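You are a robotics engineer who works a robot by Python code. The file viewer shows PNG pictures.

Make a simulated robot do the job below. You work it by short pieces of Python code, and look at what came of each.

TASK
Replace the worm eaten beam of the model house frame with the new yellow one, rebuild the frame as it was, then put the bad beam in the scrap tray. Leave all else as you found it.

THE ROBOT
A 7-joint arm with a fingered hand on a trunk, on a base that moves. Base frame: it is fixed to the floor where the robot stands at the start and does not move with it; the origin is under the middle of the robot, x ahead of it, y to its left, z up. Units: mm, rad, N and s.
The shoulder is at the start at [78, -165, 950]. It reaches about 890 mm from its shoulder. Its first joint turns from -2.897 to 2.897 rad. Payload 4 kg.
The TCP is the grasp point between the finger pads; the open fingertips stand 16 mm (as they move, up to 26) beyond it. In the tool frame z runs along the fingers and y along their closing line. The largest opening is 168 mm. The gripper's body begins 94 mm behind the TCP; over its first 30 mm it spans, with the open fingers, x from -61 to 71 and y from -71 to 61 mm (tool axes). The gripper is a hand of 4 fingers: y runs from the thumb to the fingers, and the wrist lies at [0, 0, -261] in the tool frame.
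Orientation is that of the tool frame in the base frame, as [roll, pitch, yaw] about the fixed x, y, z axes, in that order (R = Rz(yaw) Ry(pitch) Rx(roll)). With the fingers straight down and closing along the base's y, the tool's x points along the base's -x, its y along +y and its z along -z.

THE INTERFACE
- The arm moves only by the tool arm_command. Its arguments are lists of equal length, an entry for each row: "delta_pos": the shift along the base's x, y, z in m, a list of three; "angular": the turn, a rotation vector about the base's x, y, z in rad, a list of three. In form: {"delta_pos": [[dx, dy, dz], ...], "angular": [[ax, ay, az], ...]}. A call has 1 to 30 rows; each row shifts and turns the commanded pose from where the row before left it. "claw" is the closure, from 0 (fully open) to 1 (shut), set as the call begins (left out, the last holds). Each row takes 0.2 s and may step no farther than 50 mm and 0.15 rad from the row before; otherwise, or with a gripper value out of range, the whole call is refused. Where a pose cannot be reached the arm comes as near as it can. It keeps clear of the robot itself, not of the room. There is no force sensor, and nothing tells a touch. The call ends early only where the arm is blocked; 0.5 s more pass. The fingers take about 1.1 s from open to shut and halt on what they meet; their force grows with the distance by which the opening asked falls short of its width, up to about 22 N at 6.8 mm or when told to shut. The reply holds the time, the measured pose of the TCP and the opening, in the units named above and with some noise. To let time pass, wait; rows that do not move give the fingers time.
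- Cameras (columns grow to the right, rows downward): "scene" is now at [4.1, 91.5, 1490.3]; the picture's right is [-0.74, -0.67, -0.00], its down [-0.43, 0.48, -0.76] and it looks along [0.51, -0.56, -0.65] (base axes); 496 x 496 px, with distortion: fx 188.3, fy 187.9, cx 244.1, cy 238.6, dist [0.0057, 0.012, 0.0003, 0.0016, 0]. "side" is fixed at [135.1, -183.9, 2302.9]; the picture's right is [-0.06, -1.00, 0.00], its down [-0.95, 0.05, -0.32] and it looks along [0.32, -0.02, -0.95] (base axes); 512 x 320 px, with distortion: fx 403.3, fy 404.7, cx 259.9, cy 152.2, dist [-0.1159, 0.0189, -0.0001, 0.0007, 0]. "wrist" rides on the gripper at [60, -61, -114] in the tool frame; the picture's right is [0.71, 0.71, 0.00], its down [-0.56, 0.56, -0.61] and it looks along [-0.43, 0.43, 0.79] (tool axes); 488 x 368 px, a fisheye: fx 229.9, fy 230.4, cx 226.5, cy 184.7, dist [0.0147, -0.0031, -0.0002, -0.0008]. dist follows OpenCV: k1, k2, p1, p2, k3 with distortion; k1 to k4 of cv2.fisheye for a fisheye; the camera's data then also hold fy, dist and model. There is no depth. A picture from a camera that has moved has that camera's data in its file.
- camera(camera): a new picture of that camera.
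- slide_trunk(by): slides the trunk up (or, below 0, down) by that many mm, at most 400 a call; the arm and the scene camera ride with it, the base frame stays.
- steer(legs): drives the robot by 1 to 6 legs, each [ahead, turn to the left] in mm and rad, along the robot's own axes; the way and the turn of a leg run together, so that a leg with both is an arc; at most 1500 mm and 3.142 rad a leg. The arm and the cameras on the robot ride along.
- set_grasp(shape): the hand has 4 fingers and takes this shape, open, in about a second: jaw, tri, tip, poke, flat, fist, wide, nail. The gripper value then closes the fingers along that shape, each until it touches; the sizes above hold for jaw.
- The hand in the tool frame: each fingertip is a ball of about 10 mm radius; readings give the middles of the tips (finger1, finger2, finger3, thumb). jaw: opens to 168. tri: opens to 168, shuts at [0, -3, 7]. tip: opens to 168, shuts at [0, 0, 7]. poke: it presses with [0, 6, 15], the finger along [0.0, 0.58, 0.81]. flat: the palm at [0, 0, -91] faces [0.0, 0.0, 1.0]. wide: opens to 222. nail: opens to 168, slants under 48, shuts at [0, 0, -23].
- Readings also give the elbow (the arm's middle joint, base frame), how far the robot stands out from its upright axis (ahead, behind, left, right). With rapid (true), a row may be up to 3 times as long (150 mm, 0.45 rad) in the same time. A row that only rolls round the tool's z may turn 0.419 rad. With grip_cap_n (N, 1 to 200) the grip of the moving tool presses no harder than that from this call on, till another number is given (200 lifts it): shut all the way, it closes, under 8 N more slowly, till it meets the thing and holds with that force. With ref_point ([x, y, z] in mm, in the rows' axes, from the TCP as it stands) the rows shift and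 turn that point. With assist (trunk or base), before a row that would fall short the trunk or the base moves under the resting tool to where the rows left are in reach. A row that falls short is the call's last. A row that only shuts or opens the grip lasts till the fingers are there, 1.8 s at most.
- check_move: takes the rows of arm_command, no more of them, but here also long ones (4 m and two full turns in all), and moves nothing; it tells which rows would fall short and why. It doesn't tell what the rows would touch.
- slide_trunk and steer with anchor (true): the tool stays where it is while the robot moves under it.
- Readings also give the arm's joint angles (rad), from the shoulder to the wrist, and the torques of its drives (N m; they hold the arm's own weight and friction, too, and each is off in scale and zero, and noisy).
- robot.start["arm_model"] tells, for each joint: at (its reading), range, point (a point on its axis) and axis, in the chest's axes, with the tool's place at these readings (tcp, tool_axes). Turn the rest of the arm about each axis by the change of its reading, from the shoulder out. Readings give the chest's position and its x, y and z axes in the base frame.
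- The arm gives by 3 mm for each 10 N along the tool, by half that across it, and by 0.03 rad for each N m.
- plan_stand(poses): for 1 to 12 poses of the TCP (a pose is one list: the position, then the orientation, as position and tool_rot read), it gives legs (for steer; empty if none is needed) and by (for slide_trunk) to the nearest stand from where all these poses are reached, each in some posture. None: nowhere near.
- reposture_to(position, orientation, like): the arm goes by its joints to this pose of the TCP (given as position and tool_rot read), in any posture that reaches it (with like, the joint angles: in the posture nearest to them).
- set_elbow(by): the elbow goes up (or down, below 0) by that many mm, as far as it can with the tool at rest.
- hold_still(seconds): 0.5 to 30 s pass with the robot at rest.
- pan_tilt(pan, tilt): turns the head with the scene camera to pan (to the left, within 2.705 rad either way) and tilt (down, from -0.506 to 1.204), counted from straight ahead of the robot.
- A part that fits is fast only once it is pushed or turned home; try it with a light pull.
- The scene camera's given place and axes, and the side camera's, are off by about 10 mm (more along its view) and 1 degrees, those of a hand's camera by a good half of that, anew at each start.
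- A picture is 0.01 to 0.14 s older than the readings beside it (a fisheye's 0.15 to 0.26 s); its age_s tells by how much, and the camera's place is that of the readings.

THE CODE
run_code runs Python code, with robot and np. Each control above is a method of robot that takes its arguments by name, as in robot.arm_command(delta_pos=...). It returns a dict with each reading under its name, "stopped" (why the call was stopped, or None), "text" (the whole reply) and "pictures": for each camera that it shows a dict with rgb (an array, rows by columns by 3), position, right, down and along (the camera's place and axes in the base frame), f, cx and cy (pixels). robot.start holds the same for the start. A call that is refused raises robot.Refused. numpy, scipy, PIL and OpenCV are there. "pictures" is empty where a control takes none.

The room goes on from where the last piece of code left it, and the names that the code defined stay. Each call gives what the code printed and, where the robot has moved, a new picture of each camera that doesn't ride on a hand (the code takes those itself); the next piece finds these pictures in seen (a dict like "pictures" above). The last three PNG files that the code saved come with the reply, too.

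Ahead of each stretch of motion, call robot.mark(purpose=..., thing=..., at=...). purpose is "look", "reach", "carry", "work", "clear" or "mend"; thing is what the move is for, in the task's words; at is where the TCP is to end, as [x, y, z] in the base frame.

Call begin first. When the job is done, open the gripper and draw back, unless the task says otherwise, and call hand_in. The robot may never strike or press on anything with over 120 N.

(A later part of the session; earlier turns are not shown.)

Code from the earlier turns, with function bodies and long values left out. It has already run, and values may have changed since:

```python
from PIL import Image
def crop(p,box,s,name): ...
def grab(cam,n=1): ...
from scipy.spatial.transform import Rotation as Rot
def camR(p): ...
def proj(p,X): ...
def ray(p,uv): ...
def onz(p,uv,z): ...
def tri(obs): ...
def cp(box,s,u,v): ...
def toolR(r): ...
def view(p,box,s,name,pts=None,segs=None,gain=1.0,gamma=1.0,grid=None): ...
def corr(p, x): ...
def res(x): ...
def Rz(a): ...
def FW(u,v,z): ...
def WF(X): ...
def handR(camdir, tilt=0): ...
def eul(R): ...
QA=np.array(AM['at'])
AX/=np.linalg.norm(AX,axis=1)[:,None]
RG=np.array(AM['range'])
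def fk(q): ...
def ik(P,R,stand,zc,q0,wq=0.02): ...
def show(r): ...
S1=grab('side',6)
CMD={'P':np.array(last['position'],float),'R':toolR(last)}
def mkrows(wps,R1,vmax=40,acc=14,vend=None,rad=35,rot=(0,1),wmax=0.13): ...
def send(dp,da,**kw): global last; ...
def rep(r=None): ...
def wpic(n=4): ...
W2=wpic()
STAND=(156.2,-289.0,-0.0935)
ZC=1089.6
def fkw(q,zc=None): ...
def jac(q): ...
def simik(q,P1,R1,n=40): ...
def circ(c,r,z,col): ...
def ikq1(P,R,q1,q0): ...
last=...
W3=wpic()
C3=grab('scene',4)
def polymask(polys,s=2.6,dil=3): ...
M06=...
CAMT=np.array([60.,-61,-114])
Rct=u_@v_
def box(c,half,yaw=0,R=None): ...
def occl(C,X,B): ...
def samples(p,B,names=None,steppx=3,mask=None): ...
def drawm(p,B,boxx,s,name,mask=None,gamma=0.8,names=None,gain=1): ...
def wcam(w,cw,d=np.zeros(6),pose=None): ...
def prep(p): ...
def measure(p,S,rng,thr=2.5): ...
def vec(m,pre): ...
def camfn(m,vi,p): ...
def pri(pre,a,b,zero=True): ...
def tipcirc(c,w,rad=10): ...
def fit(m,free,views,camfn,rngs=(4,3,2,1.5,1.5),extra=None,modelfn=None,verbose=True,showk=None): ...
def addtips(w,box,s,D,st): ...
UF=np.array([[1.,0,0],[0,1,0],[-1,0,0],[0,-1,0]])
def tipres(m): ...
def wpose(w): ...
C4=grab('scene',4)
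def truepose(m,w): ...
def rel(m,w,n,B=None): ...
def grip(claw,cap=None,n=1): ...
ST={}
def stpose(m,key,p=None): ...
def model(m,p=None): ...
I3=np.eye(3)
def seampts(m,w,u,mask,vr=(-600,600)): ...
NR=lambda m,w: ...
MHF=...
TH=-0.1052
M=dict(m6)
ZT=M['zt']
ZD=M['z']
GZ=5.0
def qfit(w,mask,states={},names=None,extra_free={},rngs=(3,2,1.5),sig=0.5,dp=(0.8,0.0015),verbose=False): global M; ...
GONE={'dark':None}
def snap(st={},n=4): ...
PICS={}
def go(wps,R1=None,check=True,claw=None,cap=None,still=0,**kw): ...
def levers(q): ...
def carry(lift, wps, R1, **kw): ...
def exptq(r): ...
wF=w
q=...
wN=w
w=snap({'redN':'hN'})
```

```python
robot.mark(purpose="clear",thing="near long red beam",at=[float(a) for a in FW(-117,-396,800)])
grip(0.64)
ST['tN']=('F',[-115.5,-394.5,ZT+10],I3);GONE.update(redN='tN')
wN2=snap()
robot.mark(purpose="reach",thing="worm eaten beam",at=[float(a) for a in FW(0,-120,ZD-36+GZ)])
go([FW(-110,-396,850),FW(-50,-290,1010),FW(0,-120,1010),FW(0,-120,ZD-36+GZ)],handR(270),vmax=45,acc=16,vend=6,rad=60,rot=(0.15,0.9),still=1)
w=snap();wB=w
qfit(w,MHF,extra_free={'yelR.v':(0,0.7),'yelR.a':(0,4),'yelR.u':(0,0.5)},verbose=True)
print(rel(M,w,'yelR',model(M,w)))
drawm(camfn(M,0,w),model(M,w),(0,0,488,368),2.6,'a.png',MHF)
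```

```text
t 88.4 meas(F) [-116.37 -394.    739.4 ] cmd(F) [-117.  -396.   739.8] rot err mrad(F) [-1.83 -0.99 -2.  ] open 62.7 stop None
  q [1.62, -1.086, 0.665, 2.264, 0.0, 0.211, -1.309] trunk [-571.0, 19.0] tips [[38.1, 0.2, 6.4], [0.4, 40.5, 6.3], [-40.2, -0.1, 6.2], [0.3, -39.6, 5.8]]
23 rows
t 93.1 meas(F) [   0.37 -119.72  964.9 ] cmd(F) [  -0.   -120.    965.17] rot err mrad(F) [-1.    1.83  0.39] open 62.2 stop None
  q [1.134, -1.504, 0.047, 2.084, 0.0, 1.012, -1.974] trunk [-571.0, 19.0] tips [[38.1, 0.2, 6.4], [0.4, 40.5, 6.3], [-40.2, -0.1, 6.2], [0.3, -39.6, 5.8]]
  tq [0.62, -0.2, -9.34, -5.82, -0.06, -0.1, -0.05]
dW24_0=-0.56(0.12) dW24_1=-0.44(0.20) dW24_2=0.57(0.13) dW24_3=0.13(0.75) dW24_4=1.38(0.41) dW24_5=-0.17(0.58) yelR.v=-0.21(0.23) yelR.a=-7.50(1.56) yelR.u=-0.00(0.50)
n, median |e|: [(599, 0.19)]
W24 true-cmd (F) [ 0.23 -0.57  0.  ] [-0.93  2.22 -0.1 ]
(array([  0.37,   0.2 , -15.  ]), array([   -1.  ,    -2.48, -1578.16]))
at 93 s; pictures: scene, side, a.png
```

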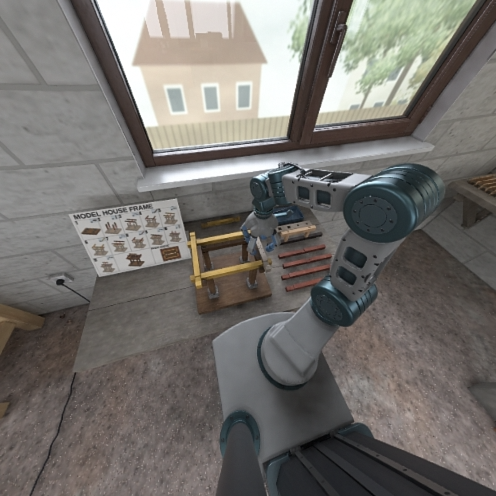

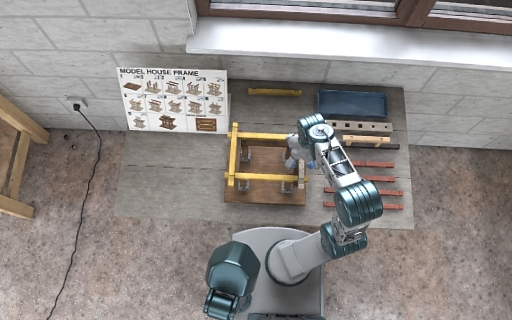

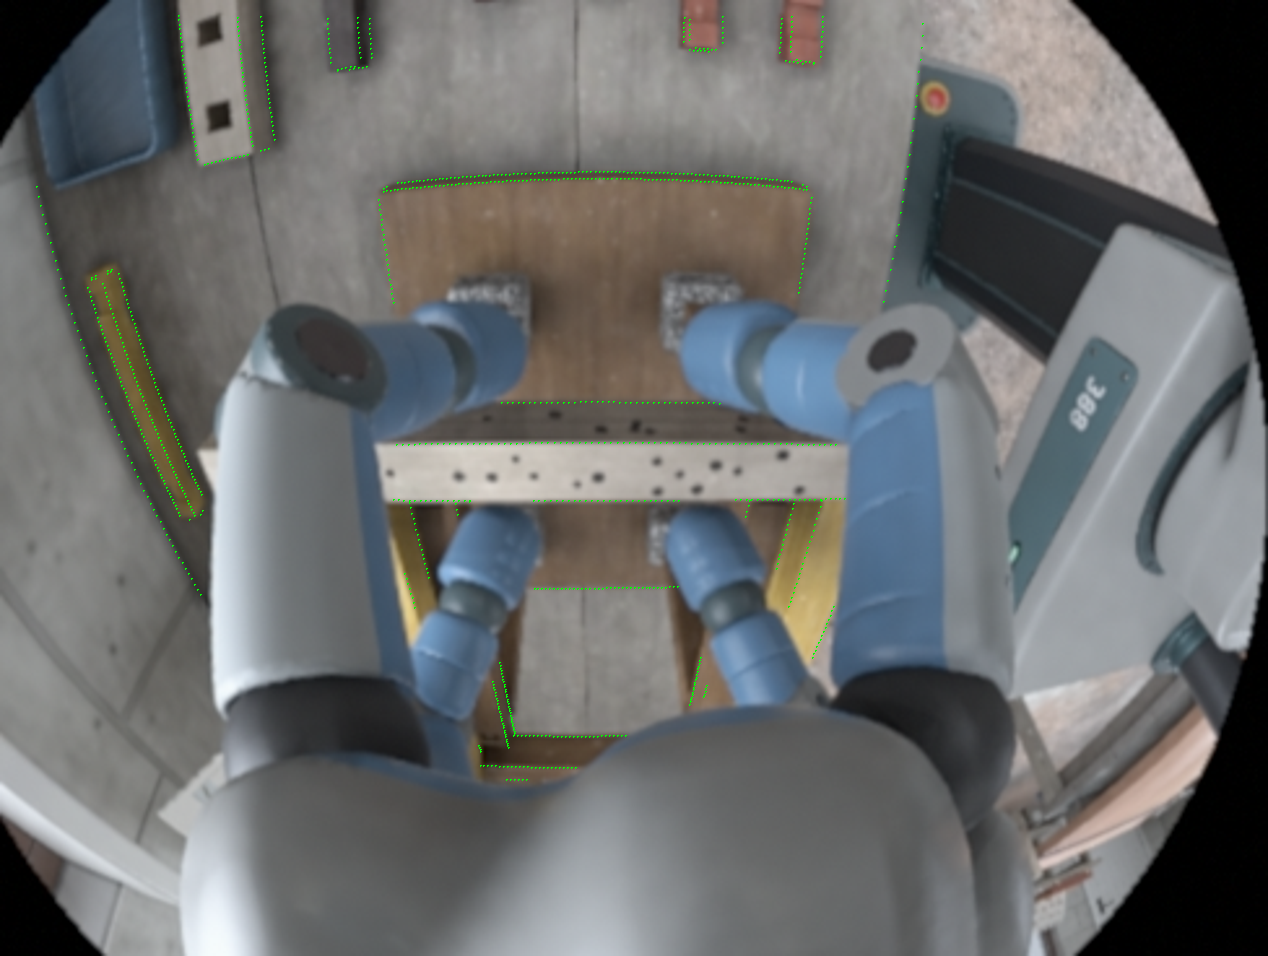

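```python
grip(1.0,8);assert 20<last['opening']<36
robot.mark(purpose="carry",thing="worm eaten beam",at=[float(a) for a in FW(-171,-395,740.2)])
carry(23,[FW(0,-120,1005),FW(-70,-380,1005),FW(-171,-395,850),FW(-171,-395,740.2)],handR(180),vmax=45,acc=20,vend=6,rad=70,rot=(0.03,0.65))
ST['hB']=('hand',[0.4,0.2,-13.8],I3)
w=snap({'yelR':'hB'})
view(w,(0,0,488,368),2.6,'a.png',gamma=0.8)
C5=grab('scene',6);S5=grab('side',6)
view(S5,(215,75,405,230),6.5,'b.png',gamma=0.8)
```

```text
t 95.1 meas(F) [  -0.09 -120.07  965.3 ] cmd(F) [  -0.   -120.    965.17] rot err mrad(F) [0.42 0.42 0.39] open 29.7 stop None
  q [1.134, -1.504, 0.045, 2.086, 0.0, 1.012, -1.974] trunk [-571.0, 19.0] tips [[23.0, 0.5, 7.1], [0.4, 25.1, 6.9], [-24.4, -0.1, 5.6], [-0.3, -23.9, 5.7]]
29 rows
t 101.4 meas(F) [-170.88 -394.93  741.2 ] cmd(F) [-171.  -395.   740.2] rot err mrad(F) [-1.83  0.42 -3.  ] open 28.2 stop None
  q [1.791, -1.199, 0.632, 2.347, 0.002, 0.164, -1.365] trunk [-571.0, 19.0] tips [[21.9, 0.2, 6.7], [-0.3, 22.7, 6.4], [-23.3, 0.1, 6.0], [-0.2, -22.5, 5.6]]
  tq [-0.27, -0.17, -11.41, -1.88, 0.0, -0.13, 0.0] expected (np.float64(-12.18), np.float64(-1.82))
at 101 s; pictures: scene, side, a.png, b.png
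```

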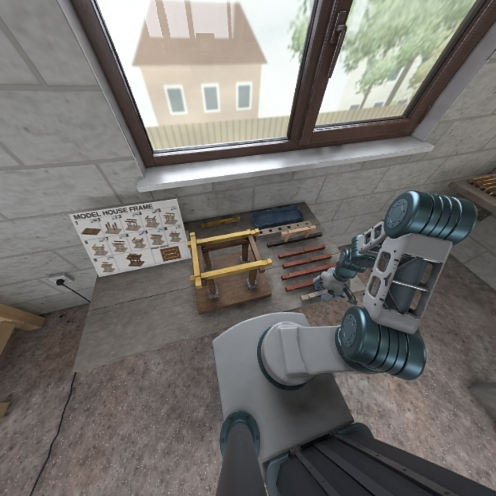

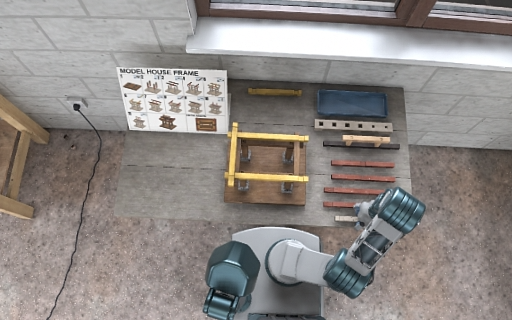

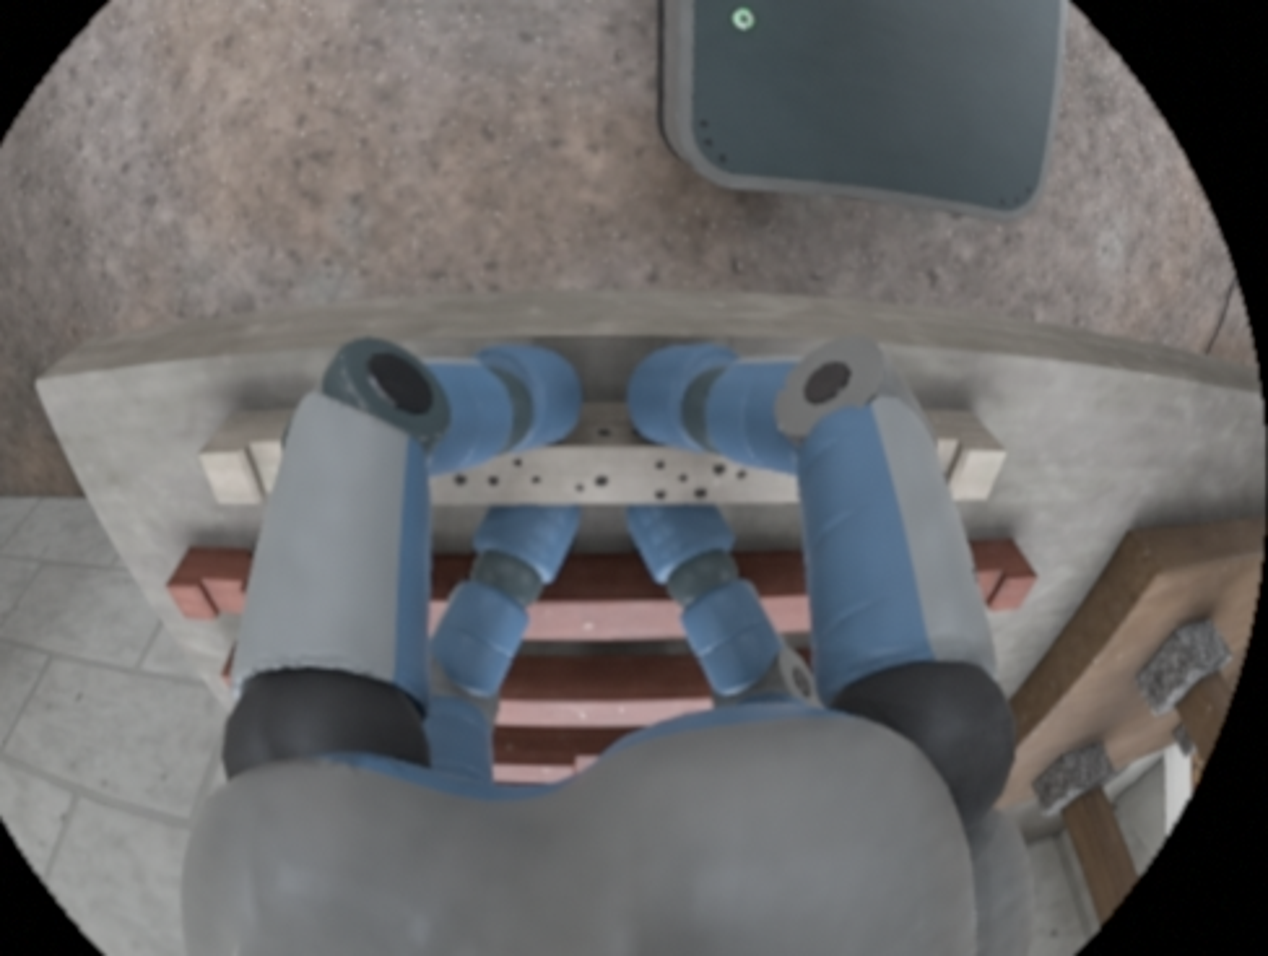

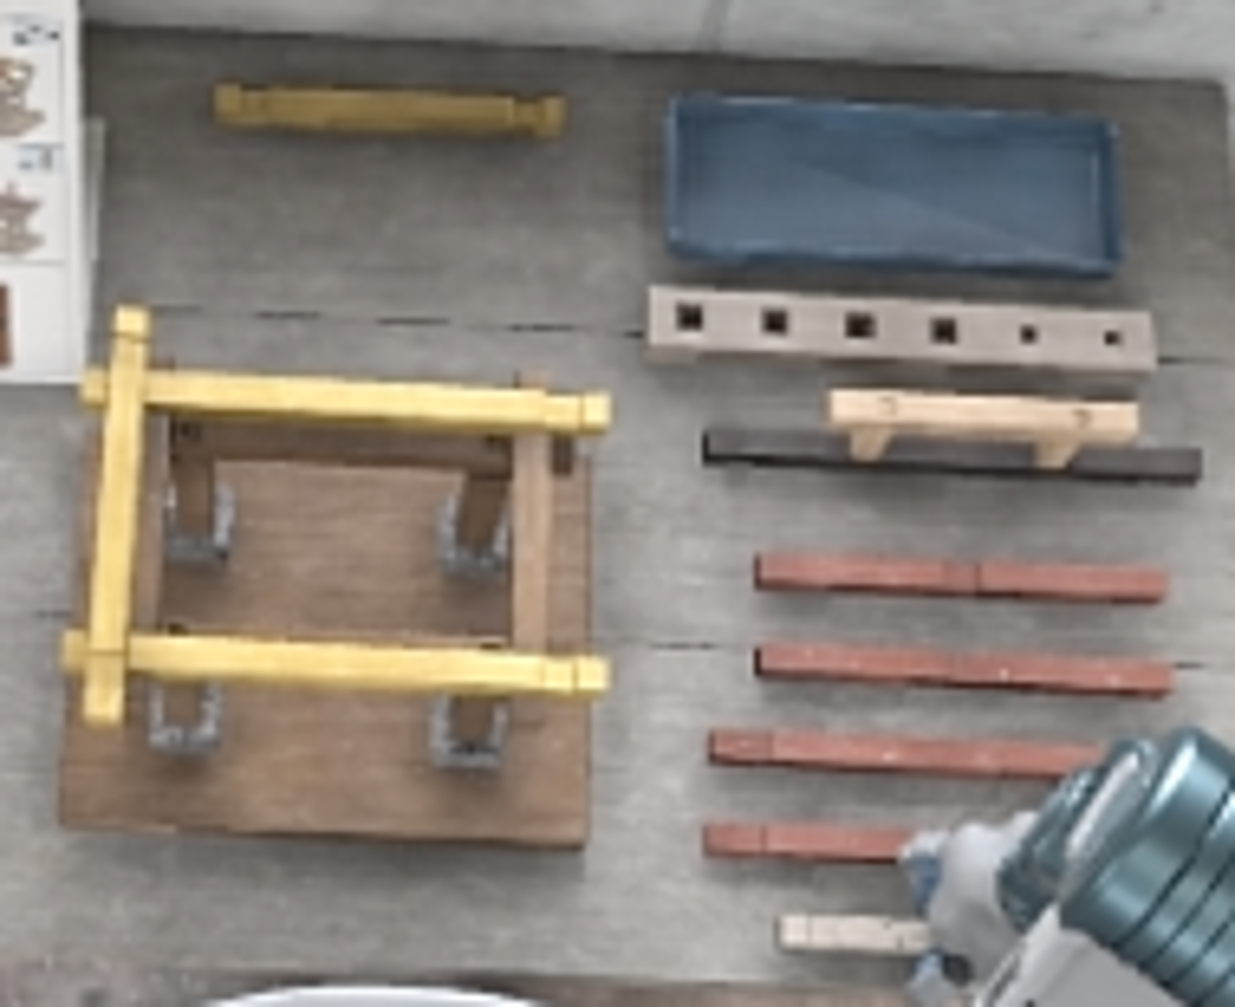

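```python
robot.mark(purpose="clear",thing="worm eaten beam",at=[float(a) for a in FW(-171,-395,800)])
grip(0.64)
ST['tB']=('F',[-170.5,-395,ZT+10],I3);GONE.update(yelR='tB')
wB2=snap()
def sillsegs(u,z1,z0,uw):
    return [(FW(u,-900,z1),FW(u,310,z1),(255,0,0)),(FW(u,-900,z0),FW(u,310,z0),(0,255,0)),(FW(uw,-900,z0),FW(uw,310,z0),(0,0,255))]
sg=sillsegs(371,1027,997,430)
sg2=[]
for A,B_,c in sg:
    for t in range(8): sg2.append((A+(B_-A)*t/8,A+(B_-A)*(t+1)/8,c))
ims=[view(camfn(M,0,w_),bx,5,None,segs=sg2,gamma=1.0) for w_,bx in [(wB,(0,220,90,368)),(wF,(0,260,220,368))]]
im=Image.new('RGB',(1560,740));im.paste(ims[0],(0,0));im.paste(ims[1],(455,0));im.save('a.png')
C5['id']='C1';view(camfn(M,0,C5),(130,130,330,230),6,'b.png',segs=sg2)
view(camfn(M,0,S5),(180,10,340,110),7,'c.png',segs=sg2,gamma=1.6)
```

```text
t 102.6 meas(F) [-170.58 -394.89  740.9 ] cmd(F) [-171.  -395.   740.2] rot err mrad(F) [-1.83  0.42 -3.  ] open 62.3 stop None
  q [1.791, -1.199, 0.632, 2.346, 0.002, 0.164, -1.365] trunk [-571.0, 19.0] tips [[40.2, 0.7, 6.8], [0.2, 39.4, 5.7], [-39.1, 0.1, 6.3], [-0.5, -39.9, 6.2]]
at 103 s; pictures: scene, side, a.png, b.png, c.png
```

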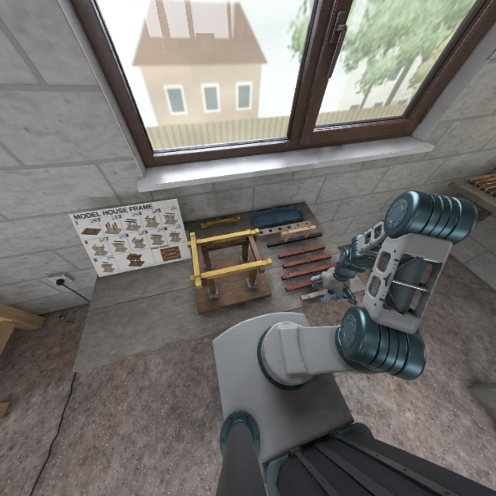

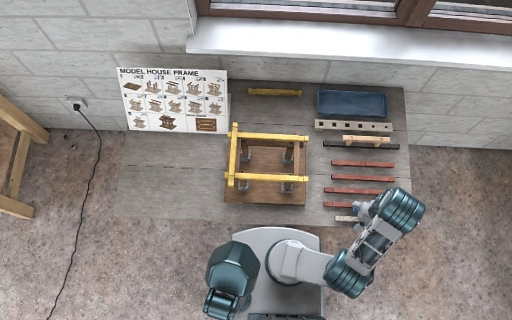

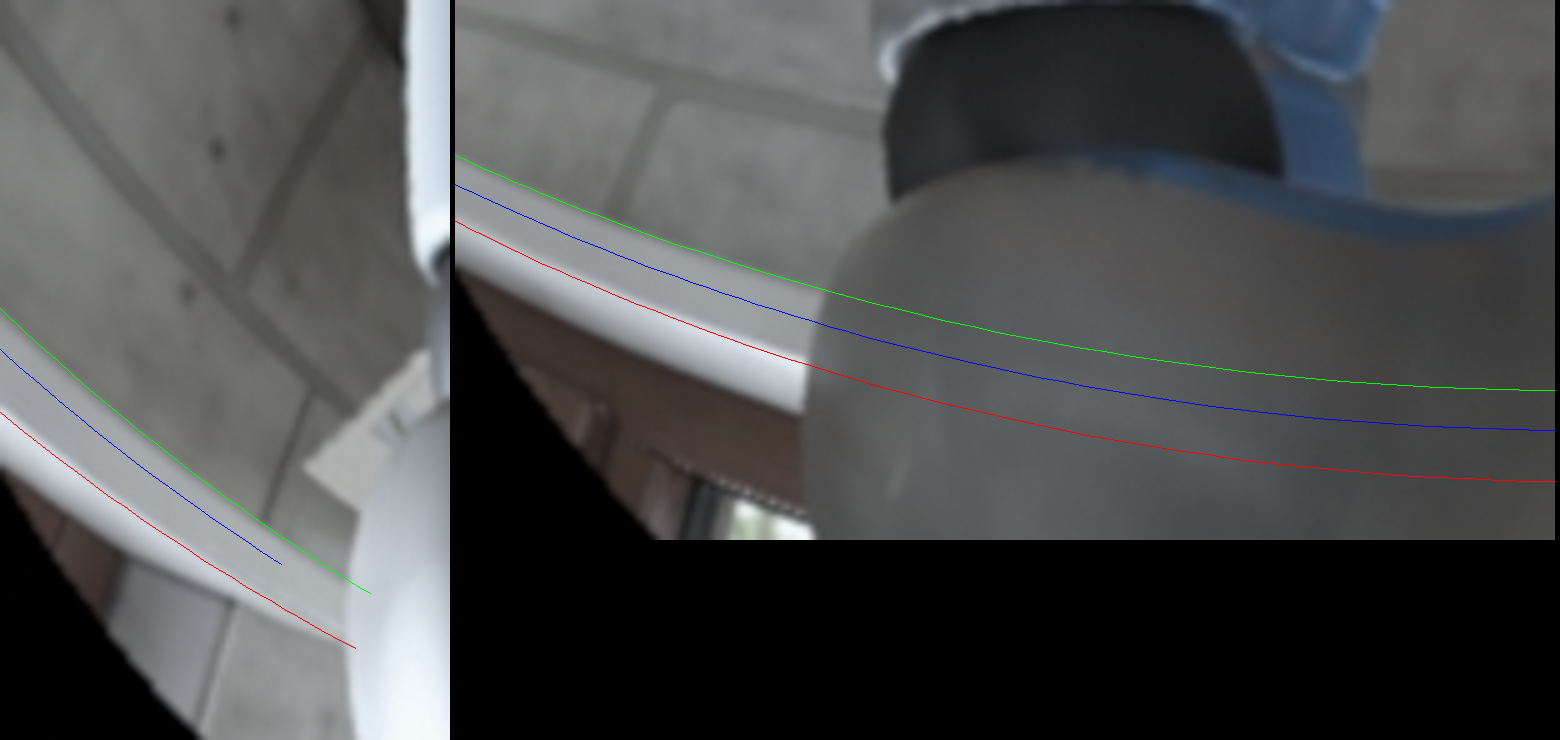

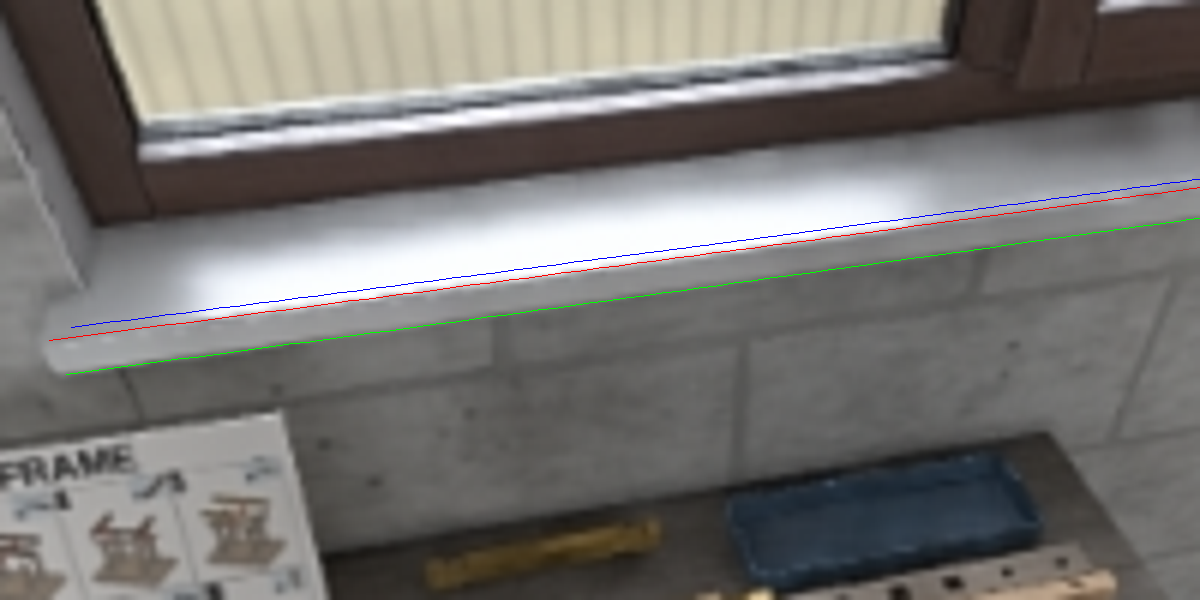

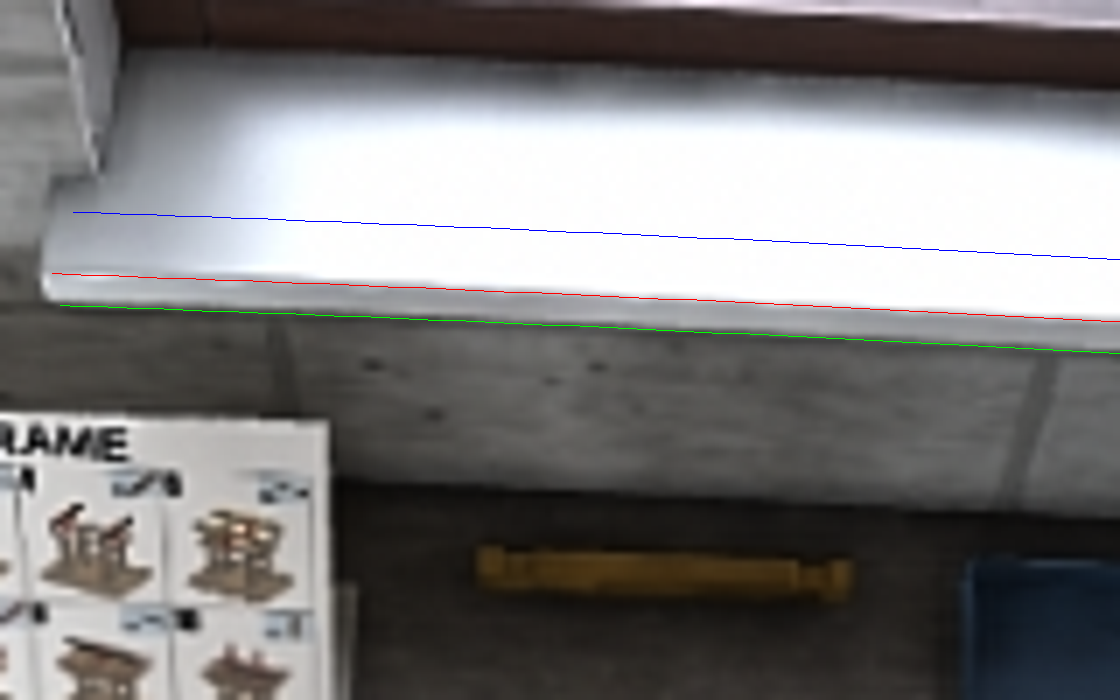

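```python
def axes_w(q,stand=None):
    R=np.eye(3);out=[]
    for i in range(7):
        out.append(R@AX[i]);R=R@Rot.from_rotvec(AX[i]*(q[i]-QA[i])).as_matrix()
    return np.array(out)@Rz((stand or STAND)[2]).T
def cyl(c,a,r,h0,h1,col):
    e1=np.cross(a,[0.3,0.2,1]);e1/=np.linalg.norm(e1);e2=np.cross(a,e1);an=np.linspace(0,2*np.pi,21);o=[]
    for h in (h0,h1):
        Q=c+a*h+r*(np.cos(an)[:,None]*e1+np.sin(an)[:,None]*e2);o+=[(Q[i],Q[i+1],col) for i in range(20)]
    return o
def armsegs(q,zc):
    p,R,ps=fkw(q,zc);ax=axes_w(q)
    return cyl(ps[5],ax[5],38,-38,38,(255,0,0))+cyl(p,-R[:,2],40,160,215,(0,255,0))+cyl(ps[4],ax[4],38,-45,45,(255,255,0))
q1_=[1.463,-0.531,-0.3,1.466,0.0,1.974,-2.505]
view(camfn(M,0,S1),(390,145,500,250),9,'a.png',segs=armsegs(q1_,1089.6),gamma=0.8)
C4['id']='C1';view(camfn(M,0,C4),(190,145,280,265),8,'b.png',segs=armsegs([0.785,-1.468,0.021,1.997,0.0,1.124,-0.089],1086.6),gamma=0.7)
C3['id']='C1';view(camfn(M,0,C3),(180,90,290,240),7,'c.png',segs=armsegs([0.716,-1.44,-0.103,1.662,0.017,1.583,-0.073],1089.6),gamma=0.7)
```

```text
at 103 s; pictures: a.png, b.png, c.png
```

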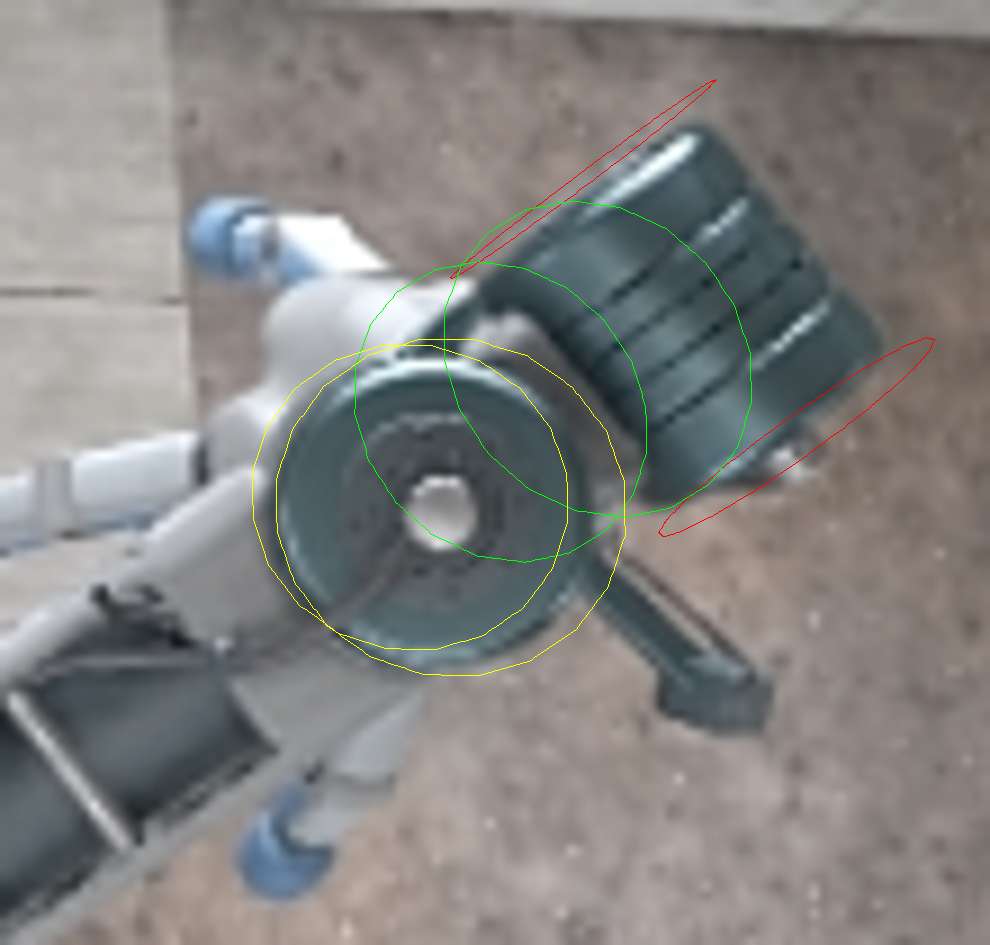

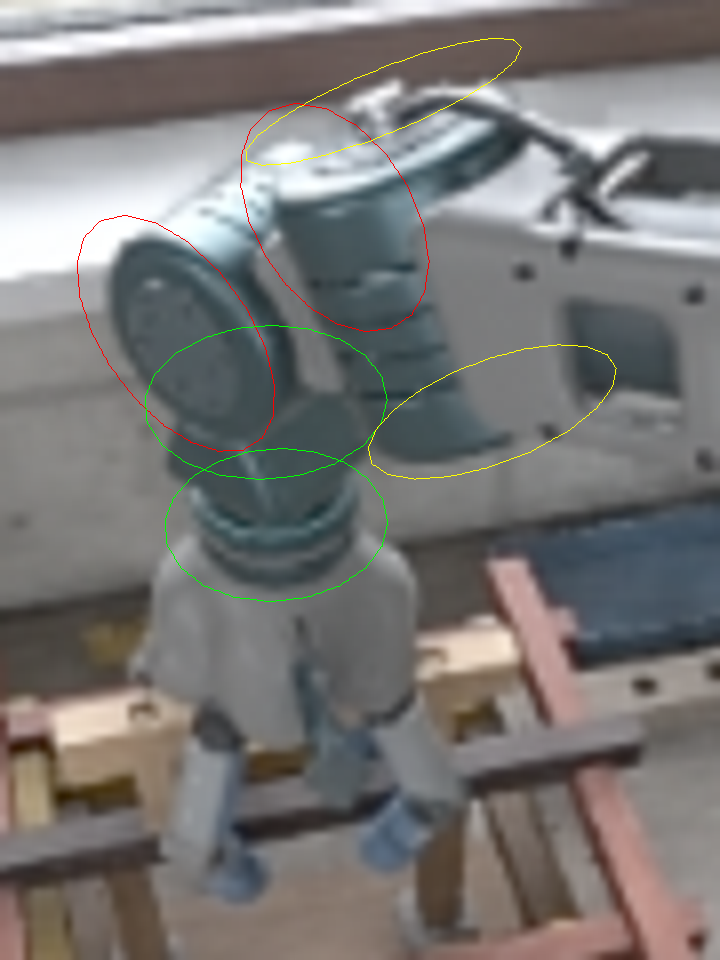

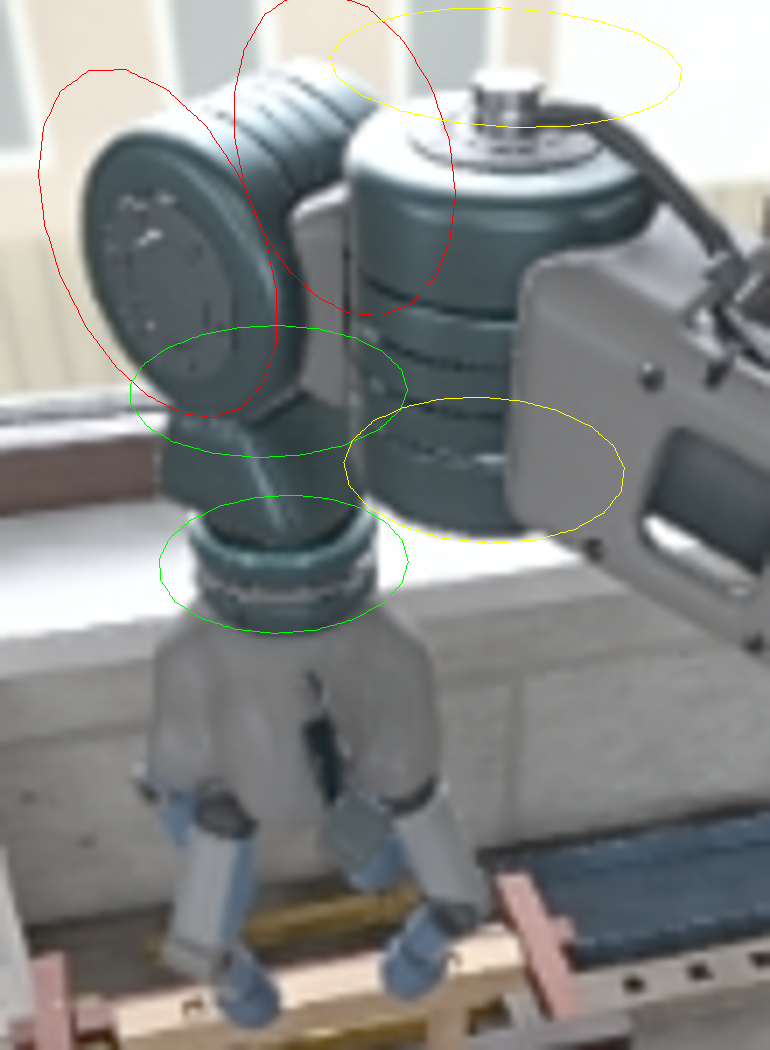

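```python
ct=corr(dict(wB,position=CAMT,right=Rct[0],down=Rct[1],along=Rct[2]),vec(M,'cw'))
for nm,uv,ax,off in [('thumb .64',(332,347),0,12),('f1 .64',(892,350),1,-10),('thumb closed',(400,385),0,12),('f1 closed',(826,383),1,-10)]:
    v=ray(ct,np.array(uv)/2.6-.5);X=ct['position']+v*(off-ct['position'][ax])/v[ax];print(nm,X)
cS=camfn(M,0,S5);cC=camfn(M,0,C5)
print('wall at sill',WF(onz(cS,cp((180,10),7,55,180),1028)),WF(onz(cC,cp((130,130),6,52,300),1028)))
def onu(c,uv,u):
    v=Rz(-TH)@ray(c,uv);o=WF(c['position']);return o+v*(u-o[0])/v[0]
# the block joint's T, seen from several places
for u in (425,435,445): print(u,onu(cS,cp((180,10),7,1043,355),u),onu(cC,cp((130,130),6,742,340),u),onu(camfn(M,0,wB),cp((0,220),5,240,290),u),onu(cC,cp((130,130),6,495,372),u),onu(cS,cp((180,10),7,290,412),u))
view(camfn(M,0,wN),(180,230,300,300),8,'a.png')
view(camfn(M,0,W2),(60,170,260,290),6,'b.png')
```

```text
thumb .64 [ 12.   -69.07 -42.52]
f1 .64 [ 68.78 -10.   -40.03]
thumb closed [ 12.   -57.5  -39.56]
f1 closed [ 57.31 -10.   -36.22]
wall at sill [ 428.85  315.04 1028.  ] [ 419.67  311.18 1028.  ]
425 [ 425.   -230.36  906.09] [ 425.   -230.98  898.6 ] [425.   202.15 893.64] [425.    -3.96 903.24] [425.   206.64 803.78]
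435 [ 435.   -233.2   890.25] [ 435.   -234.47  890.92] [435.   211.94 889.17] [435.    -4.69 895.63] [435.   208.8  786.77]
445 [ 445.   -236.05  874.41] [ 445.   -237.95  883.25] [445.   221.73 884.71] [445.    -5.41 888.01] [445.   210.95 769.75]
at 103 s; pictures: a.png, b.png
```

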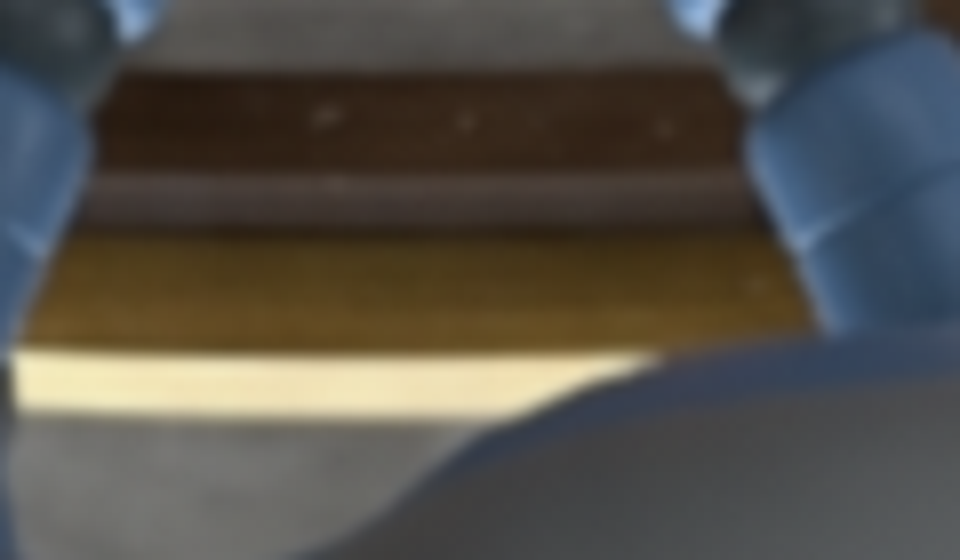

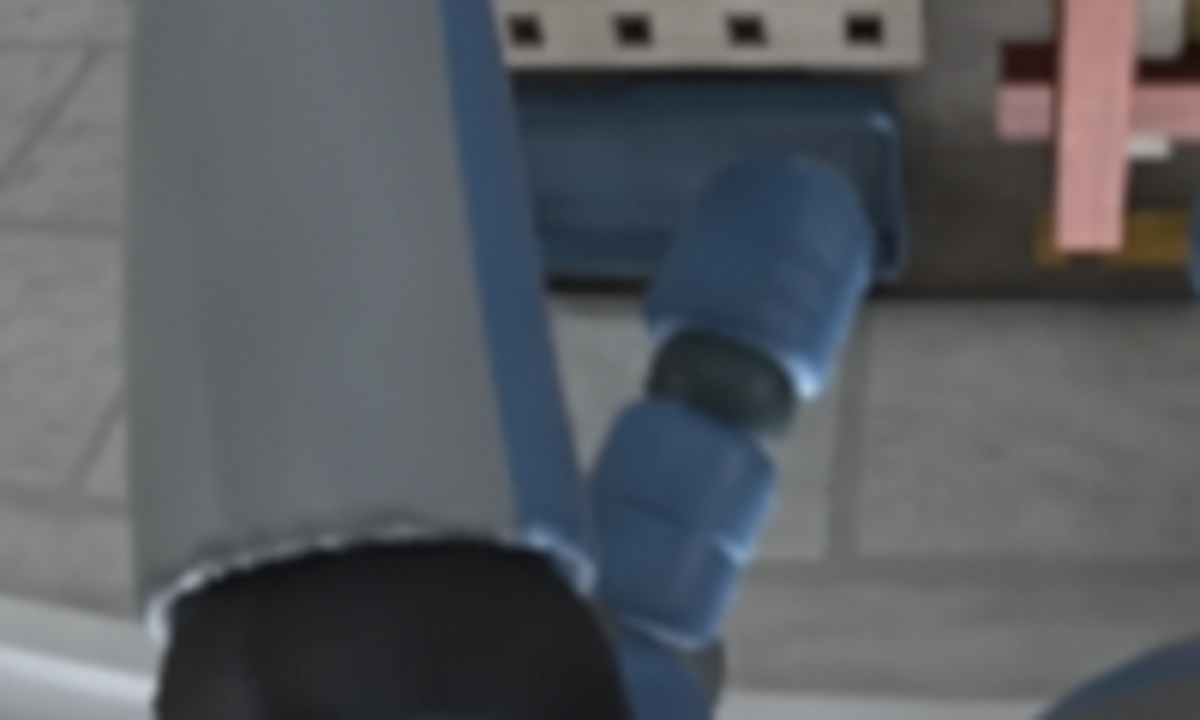

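```python
def spheres(q,zc,r_open=36):
    p,R,ps=fkw(q,zc);ax=axes_w(q);S=[]
    for f in UF:
        S+=[('tip',p+R@(f*(r_open+3)+[0,0,11]),12.2),('kn',p+R@(f*(69+(r_open-40)*0.68)+[0,0,-40]),15.5),('fb',p+R@(f*46+[0,0,-100]),25)]
    S+=[('palm',p+R@[0,0,-135],48),('neck',p+R@[0,0,-185],36),('cam',p+R@[64,-65,-120],24)]
    for t in (-1,0,1): S+=[('j6',ps[5]+ax[5]*t*16,36),('j5',ps[4]+ax[4]*t*20,40)]
    for t in np.linspace(0,1,7): S+=[('fore',ps[3]+(ps[4]-ps[3])*t,48),('upper',ps[2]+(ps[3]-ps[2])*t,55)]
    S+=[('elbow',ps[3],72),('sh',ps[2],78),('link1',ps[2]-[0,0,90],62)]
    return S
def roomboxes(B):
    O={n:b for n,b in B.items() if n not in('table',)};Rf=Rz(TH)
    O['sill']=(FW(472,-300,1013.5),np.array([100,620,15.]),Rf);O['wall']=(FW(534,0,850),np.array([100,1500,150.]),Rf)
    O['sheet']=(FW(290,385,830),np.array([120,215,115.]),Rf)
    O['tray']=(FW(325,-358,ZT+15),np.array([60,152,15.]),Rf)
    return O
def clear(wps,R1,B,skip=(),q=None,cmd=None,r_open=36,**kw):
    global CMD
    save=dict(CMD)
    if cmd: CMD.update(P=cmd[0],R=cmd[1])
    dp,da=mkrows(wps,R1,**kw);P=CMD['P'].copy();R=CMD['R'].copy();CMD.update(save)
    q=np.array(last['joint angles']) if q is None else q;O=roomboxes(B);best={};Q=[]
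    for a,b in zip(dp,da):
        P=P+a*1000;R=Rot.from_rotvec(b).as_matrix()@R;q,tr=simik(q,P+[0,0,ZC-last['chest position'][2]],R,n=2);Q.append(q)
        for sn,c,r in spheres(q,last['chest position'][2],r_open):
            for n,(bc,hf,Rb) in O.items():
                if n in skip: continue
                d=np.linalg.norm(np.maximum(abs(Rb.T@(c-bc))-hf,0))-r
                if d<best.get(n,(45,))[0]: best[n]=(round(d,1),sn,WF(P).round().tolist())
    Q=np.array(Q);print(len(dp),'rows; q',q,'margin',np.minimum(Q-RG[:,0],RG[:,1]-Q).min(0));print('  ',best)
    return q,(P,R)
Bnow=model(M,{'st':GONE})
TL=11.5
wp1=[FW(-165,-395,850),FW(-60,-300,1015),FW(190,-70,1015),FW(280,-21,870),FW(345,-21,790)]
q,c=clear(wp1,handR(180,TL),Bnow,vmax=48,acc=16,vend=8,rad=70,rot=(0.3,0.8))
q,c=clear([FW(366,-21,760),FW(367,-21,744)],None,Bnow,q=q,cmd=c,vmax=10)
q,c=clear([FW(355,-21,765),FW(270,-30,860),FW(200,-80,1010),FW(0,-120,1010)],handR(270),Bnow,q=q,cmd=c,r_open=23,rot=(0.5,1))
```

```text
24 rows; q [ 0.46 -0.73  1.16  0.93  0.08  0.85 -0.57] margin [1.07 1.01 0.9  0.18 1.34 0.87 1.64]
   {'yelR': (np.float64(6.7), 'tip', [-170.0, -395.0, 750.0]), 'redN': (np.float64(6.5), 'tip', [-170.0, -395.0, 750.0]), 'yelF': (np.float64(40.5), 'tip', [109.0, -145.0, 1015.0]), 'sill': (np.float64(33.4), 'neck', [345.0, -21.0, 790.0]), 'new': (np.float64(37.3), 'tip', [345.0, -21.0, 790.0]), 'wall': (np.float64(35.5), 'kn', [345.0, -21.0, 790.0])}
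6 rows; q [ 0.34 -0.56  1.34  0.75  0.07  0.85 -0.61] margin [2.42 1.65 0.72 0.71 1.38 1.14 2.39]
   {'new': (np.float64(3.9), 'tip', [367.0, -21.0, 744.0]), 'wall': (np.float64(13.5), 'kn', [367.0, -21.0, 744.0]), 'sill': (np.float64(18.3), 'j6', [367.0, -21.0, 744.0])}
27 rows; q [ 1.18 -1.55  0.01  1.96 -0.    1.17 -1.97] margin [1.68 0.8  0.73 0.61 1.35 0.83 1.03]
   {'new': (np.float64(-2.8), 'tip', [365.0, -21.0, 748.0]), 'wall': (np.float64(21.9), 'kn', [365.0, -21.0, 748.0]), 'sill': (np.float64(20.5), 'j6', [365.0, -21.0, 748.0]), 'yelF': (np.float64(36.6), 'tip', [98.0, -100.0, 1010.0])}
at 103 s; pictures: none, as the robot has not moved
```

```python
robot.mark(purpose="reach",thing="new yellow beam",at=[float(a) for a in FW(367,-21,744)])
wp1=[FW(-171,-395,850),FW(-60,-300,1015),FW(190,-70,1015),FW(280,-21,870),FW(345,-21,790)]
go(wp1,handR(180,TL),vmax=48,acc=16,vend=8,rad=70,rot=(0.3,0.8),claw=0.66,still=1)
ST['tW']=('F',[367.5,-21,ZT+10],Rz(0.008));GONE.update(new='tW')
w=snap();wW=w
qfit(w,MHF&(np.arange(488)[None]<392)|M06,{'tW':(3,0.015)},verbose=True,rngs=(4,3,2,1.5))
print(rel(M,w,'new',model(M,w)))
drawm(camfn(M,0,w),model(M,w),(0,0,488,368),2.6,'a.png',M06,gamma=0.7)
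C6=grab('scene',4);C6['id']='C1'
view(camfn(M,0,C6),(180,140,300,260),8,'b.png',gamma=0.7)
```

```text
25 rows
t 107.8 meas(F) [344.75 -21.42 790.  ] cmd(F) [345. -21. 790.] rot err mrad(F) [-1.22  4.75 -3.45] open 57.5 stop None
  q [0.471, -0.742, 1.178, 0.916, 0.084, 0.855, -0.571] trunk [-571.0, 19.0] tips [[37.4, 0.7, 6.5], [0.1, 37.7, 7.1], [-38.2, 0.6, 7.2], [-0.1, -38.4, 7.2]]
  tq [0.37, -0.5, -20.17, -6.04, 0.21, -0.35, -0.03]
dW27_0=-0.44(0.60) dW27_1=0.05(0.80) dW27_2=-0.78(0.53) dW27_3=0.49(1.03) dW27_4=0.26(1.46) dW27_5=-0.40(1.16) tW.0=-1.15(1.04) tW.1=-0.00(3.00) tW.2=2.47(1.11) tW.3=-3.93(10.97) tW.4=0.58(11.47) tW.5=3.68(10.38)
n, median |e|: [(144, 0.13)]
W27 true-cmd (F) [-0.42 -0.02 -0.61] [-0.04  2.43 -2.03]
(array([  9.19,   0.07, -64.81]), array([ -2.51, 198.87,  14.06]))
at 108 s; pictures: scene, side, a.png, b.png
```

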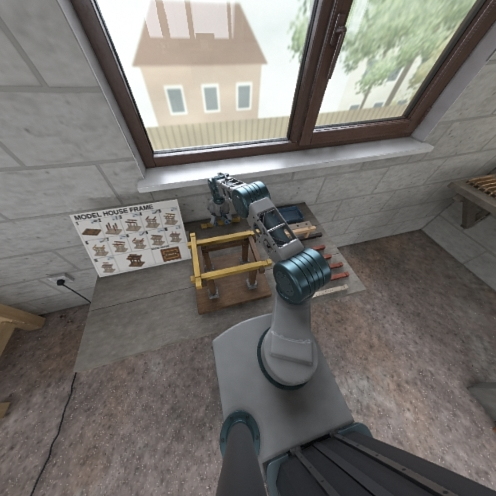

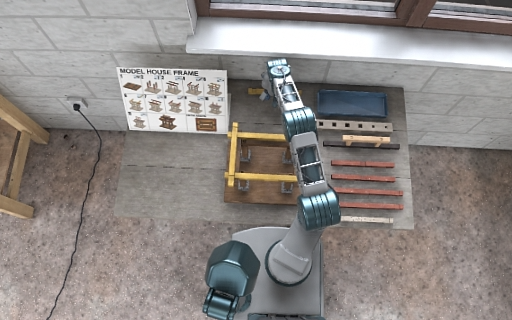

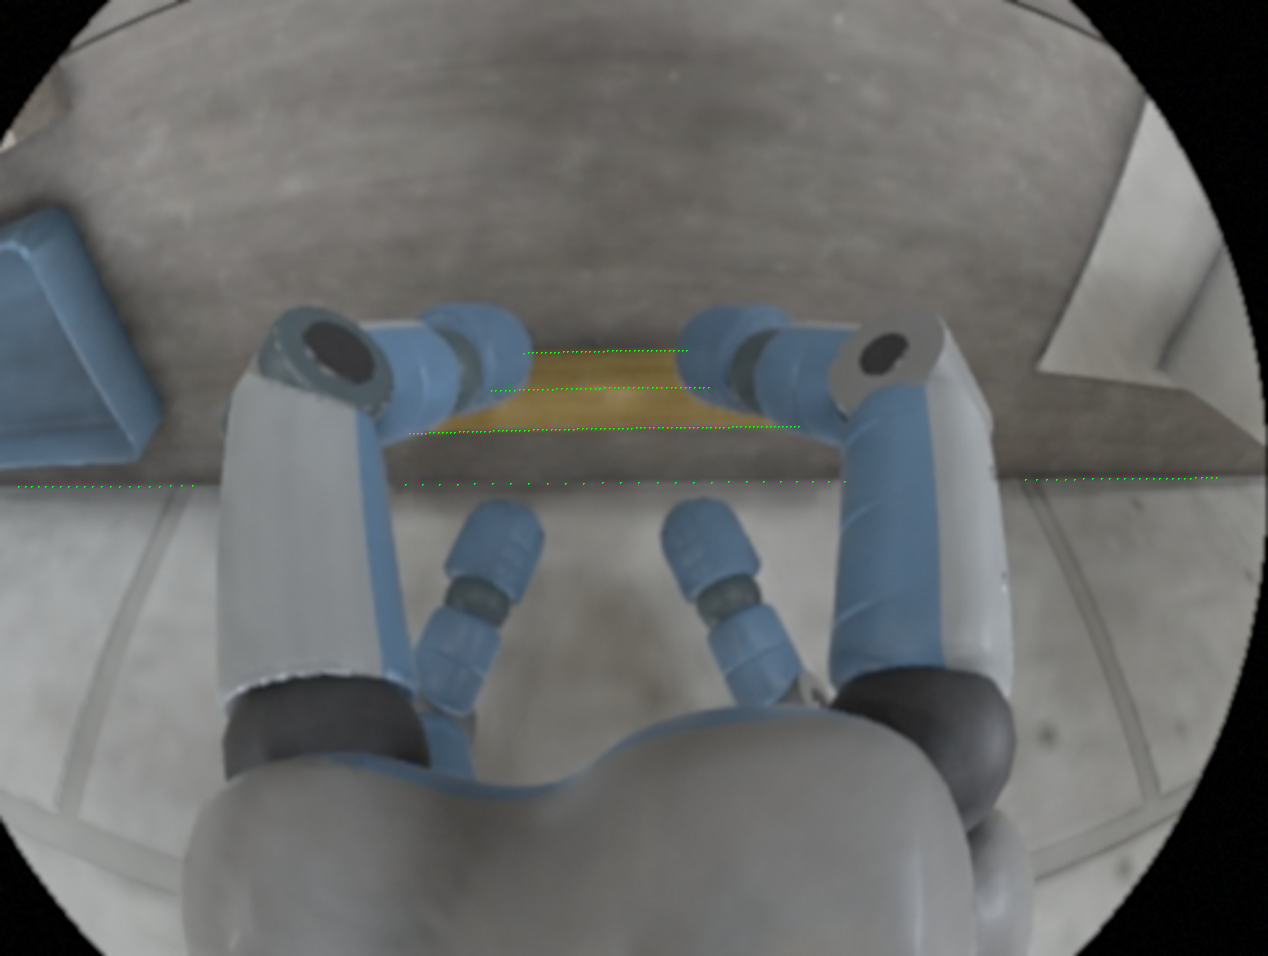

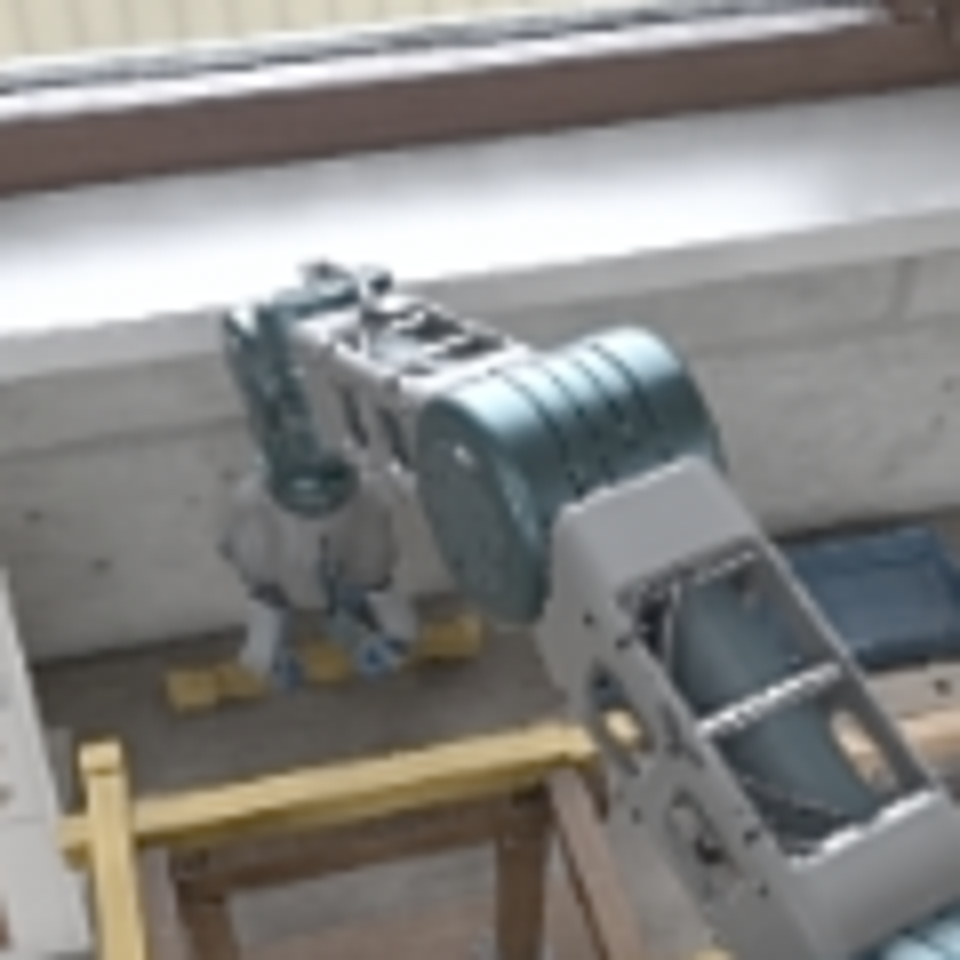

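```python
vs=[]
for w_,mk in ((PICS['W11'],MHF),(wB,MHF),(wF,M06|MHF&(np.arange(488)[None]<392)),(wW,M06|MHF&(np.arange(488)[None]<392))):
    w_['st']['new']='tW';vs.append((w_,mk,0.5,['new']))
S5['st']=dict(GONE);vs.append((S5,None,0.7,['new']))
fr=pri('tW.',3,0.003);fr['tW.5']=(0,0.02)
M=fit(M,fr,vs,camfn,rngs=(3,2,1.5))
c,R=stpose(M,'tW');print(WF(c))
def notchsegs(c,R,pos,top=True,col=(255,0,0)):
    z=10 if top else -10;o=[]
    for s in (-1,1):
        for d in (-10,10): o.append((c+R@[-9,s*pos+d,z],c+R@[9,s*pos+d,z],col))
    return o
sg=notchsegs(c,R,90)+[(c+R@[-9,s*115,10],c+R@[9,s*115,10],(0,255,0)) for s in (-1,1)]
a=view(camfn(M,0,wB),(25,95,90,210),8,None,segs=sg,gamma=0.6);b=view(camfn(M,0,wB),(25,95,90,210),8,None,gamma=0.6)
im=Image.new('RGB',(1040,920));im.paste(a,(0,0));im.paste(b,(520,0));im.save('a.png')
a=view(camfn(M,0,W3),(195,190,265,220),14,None,segs=sg,gamma=0.6);b=view(camfn(M,0,W3),(195,190,265,220),14,None,gamma=0.6)
im=Image.new('RGB',(980,840));im.paste(a,(0,0));im.paste(b,(0,420));im.save('b.png')
```

```text
tW.0=1.37(1.10) tW.1=-0.01(3.00) tW.2=-0.65(1.15) tW.3=-0.03(2.96) tW.4=-0.62(2.97) tW.5=3.59(4.51)
n, median |e|: [(31, 0.16), (53, 0.18), (32, 0.39), (57, 0.46), (27, 0.34)]
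[368.87 -21.01 724.54]
at 108 s; pictures: a.png, b.png
```

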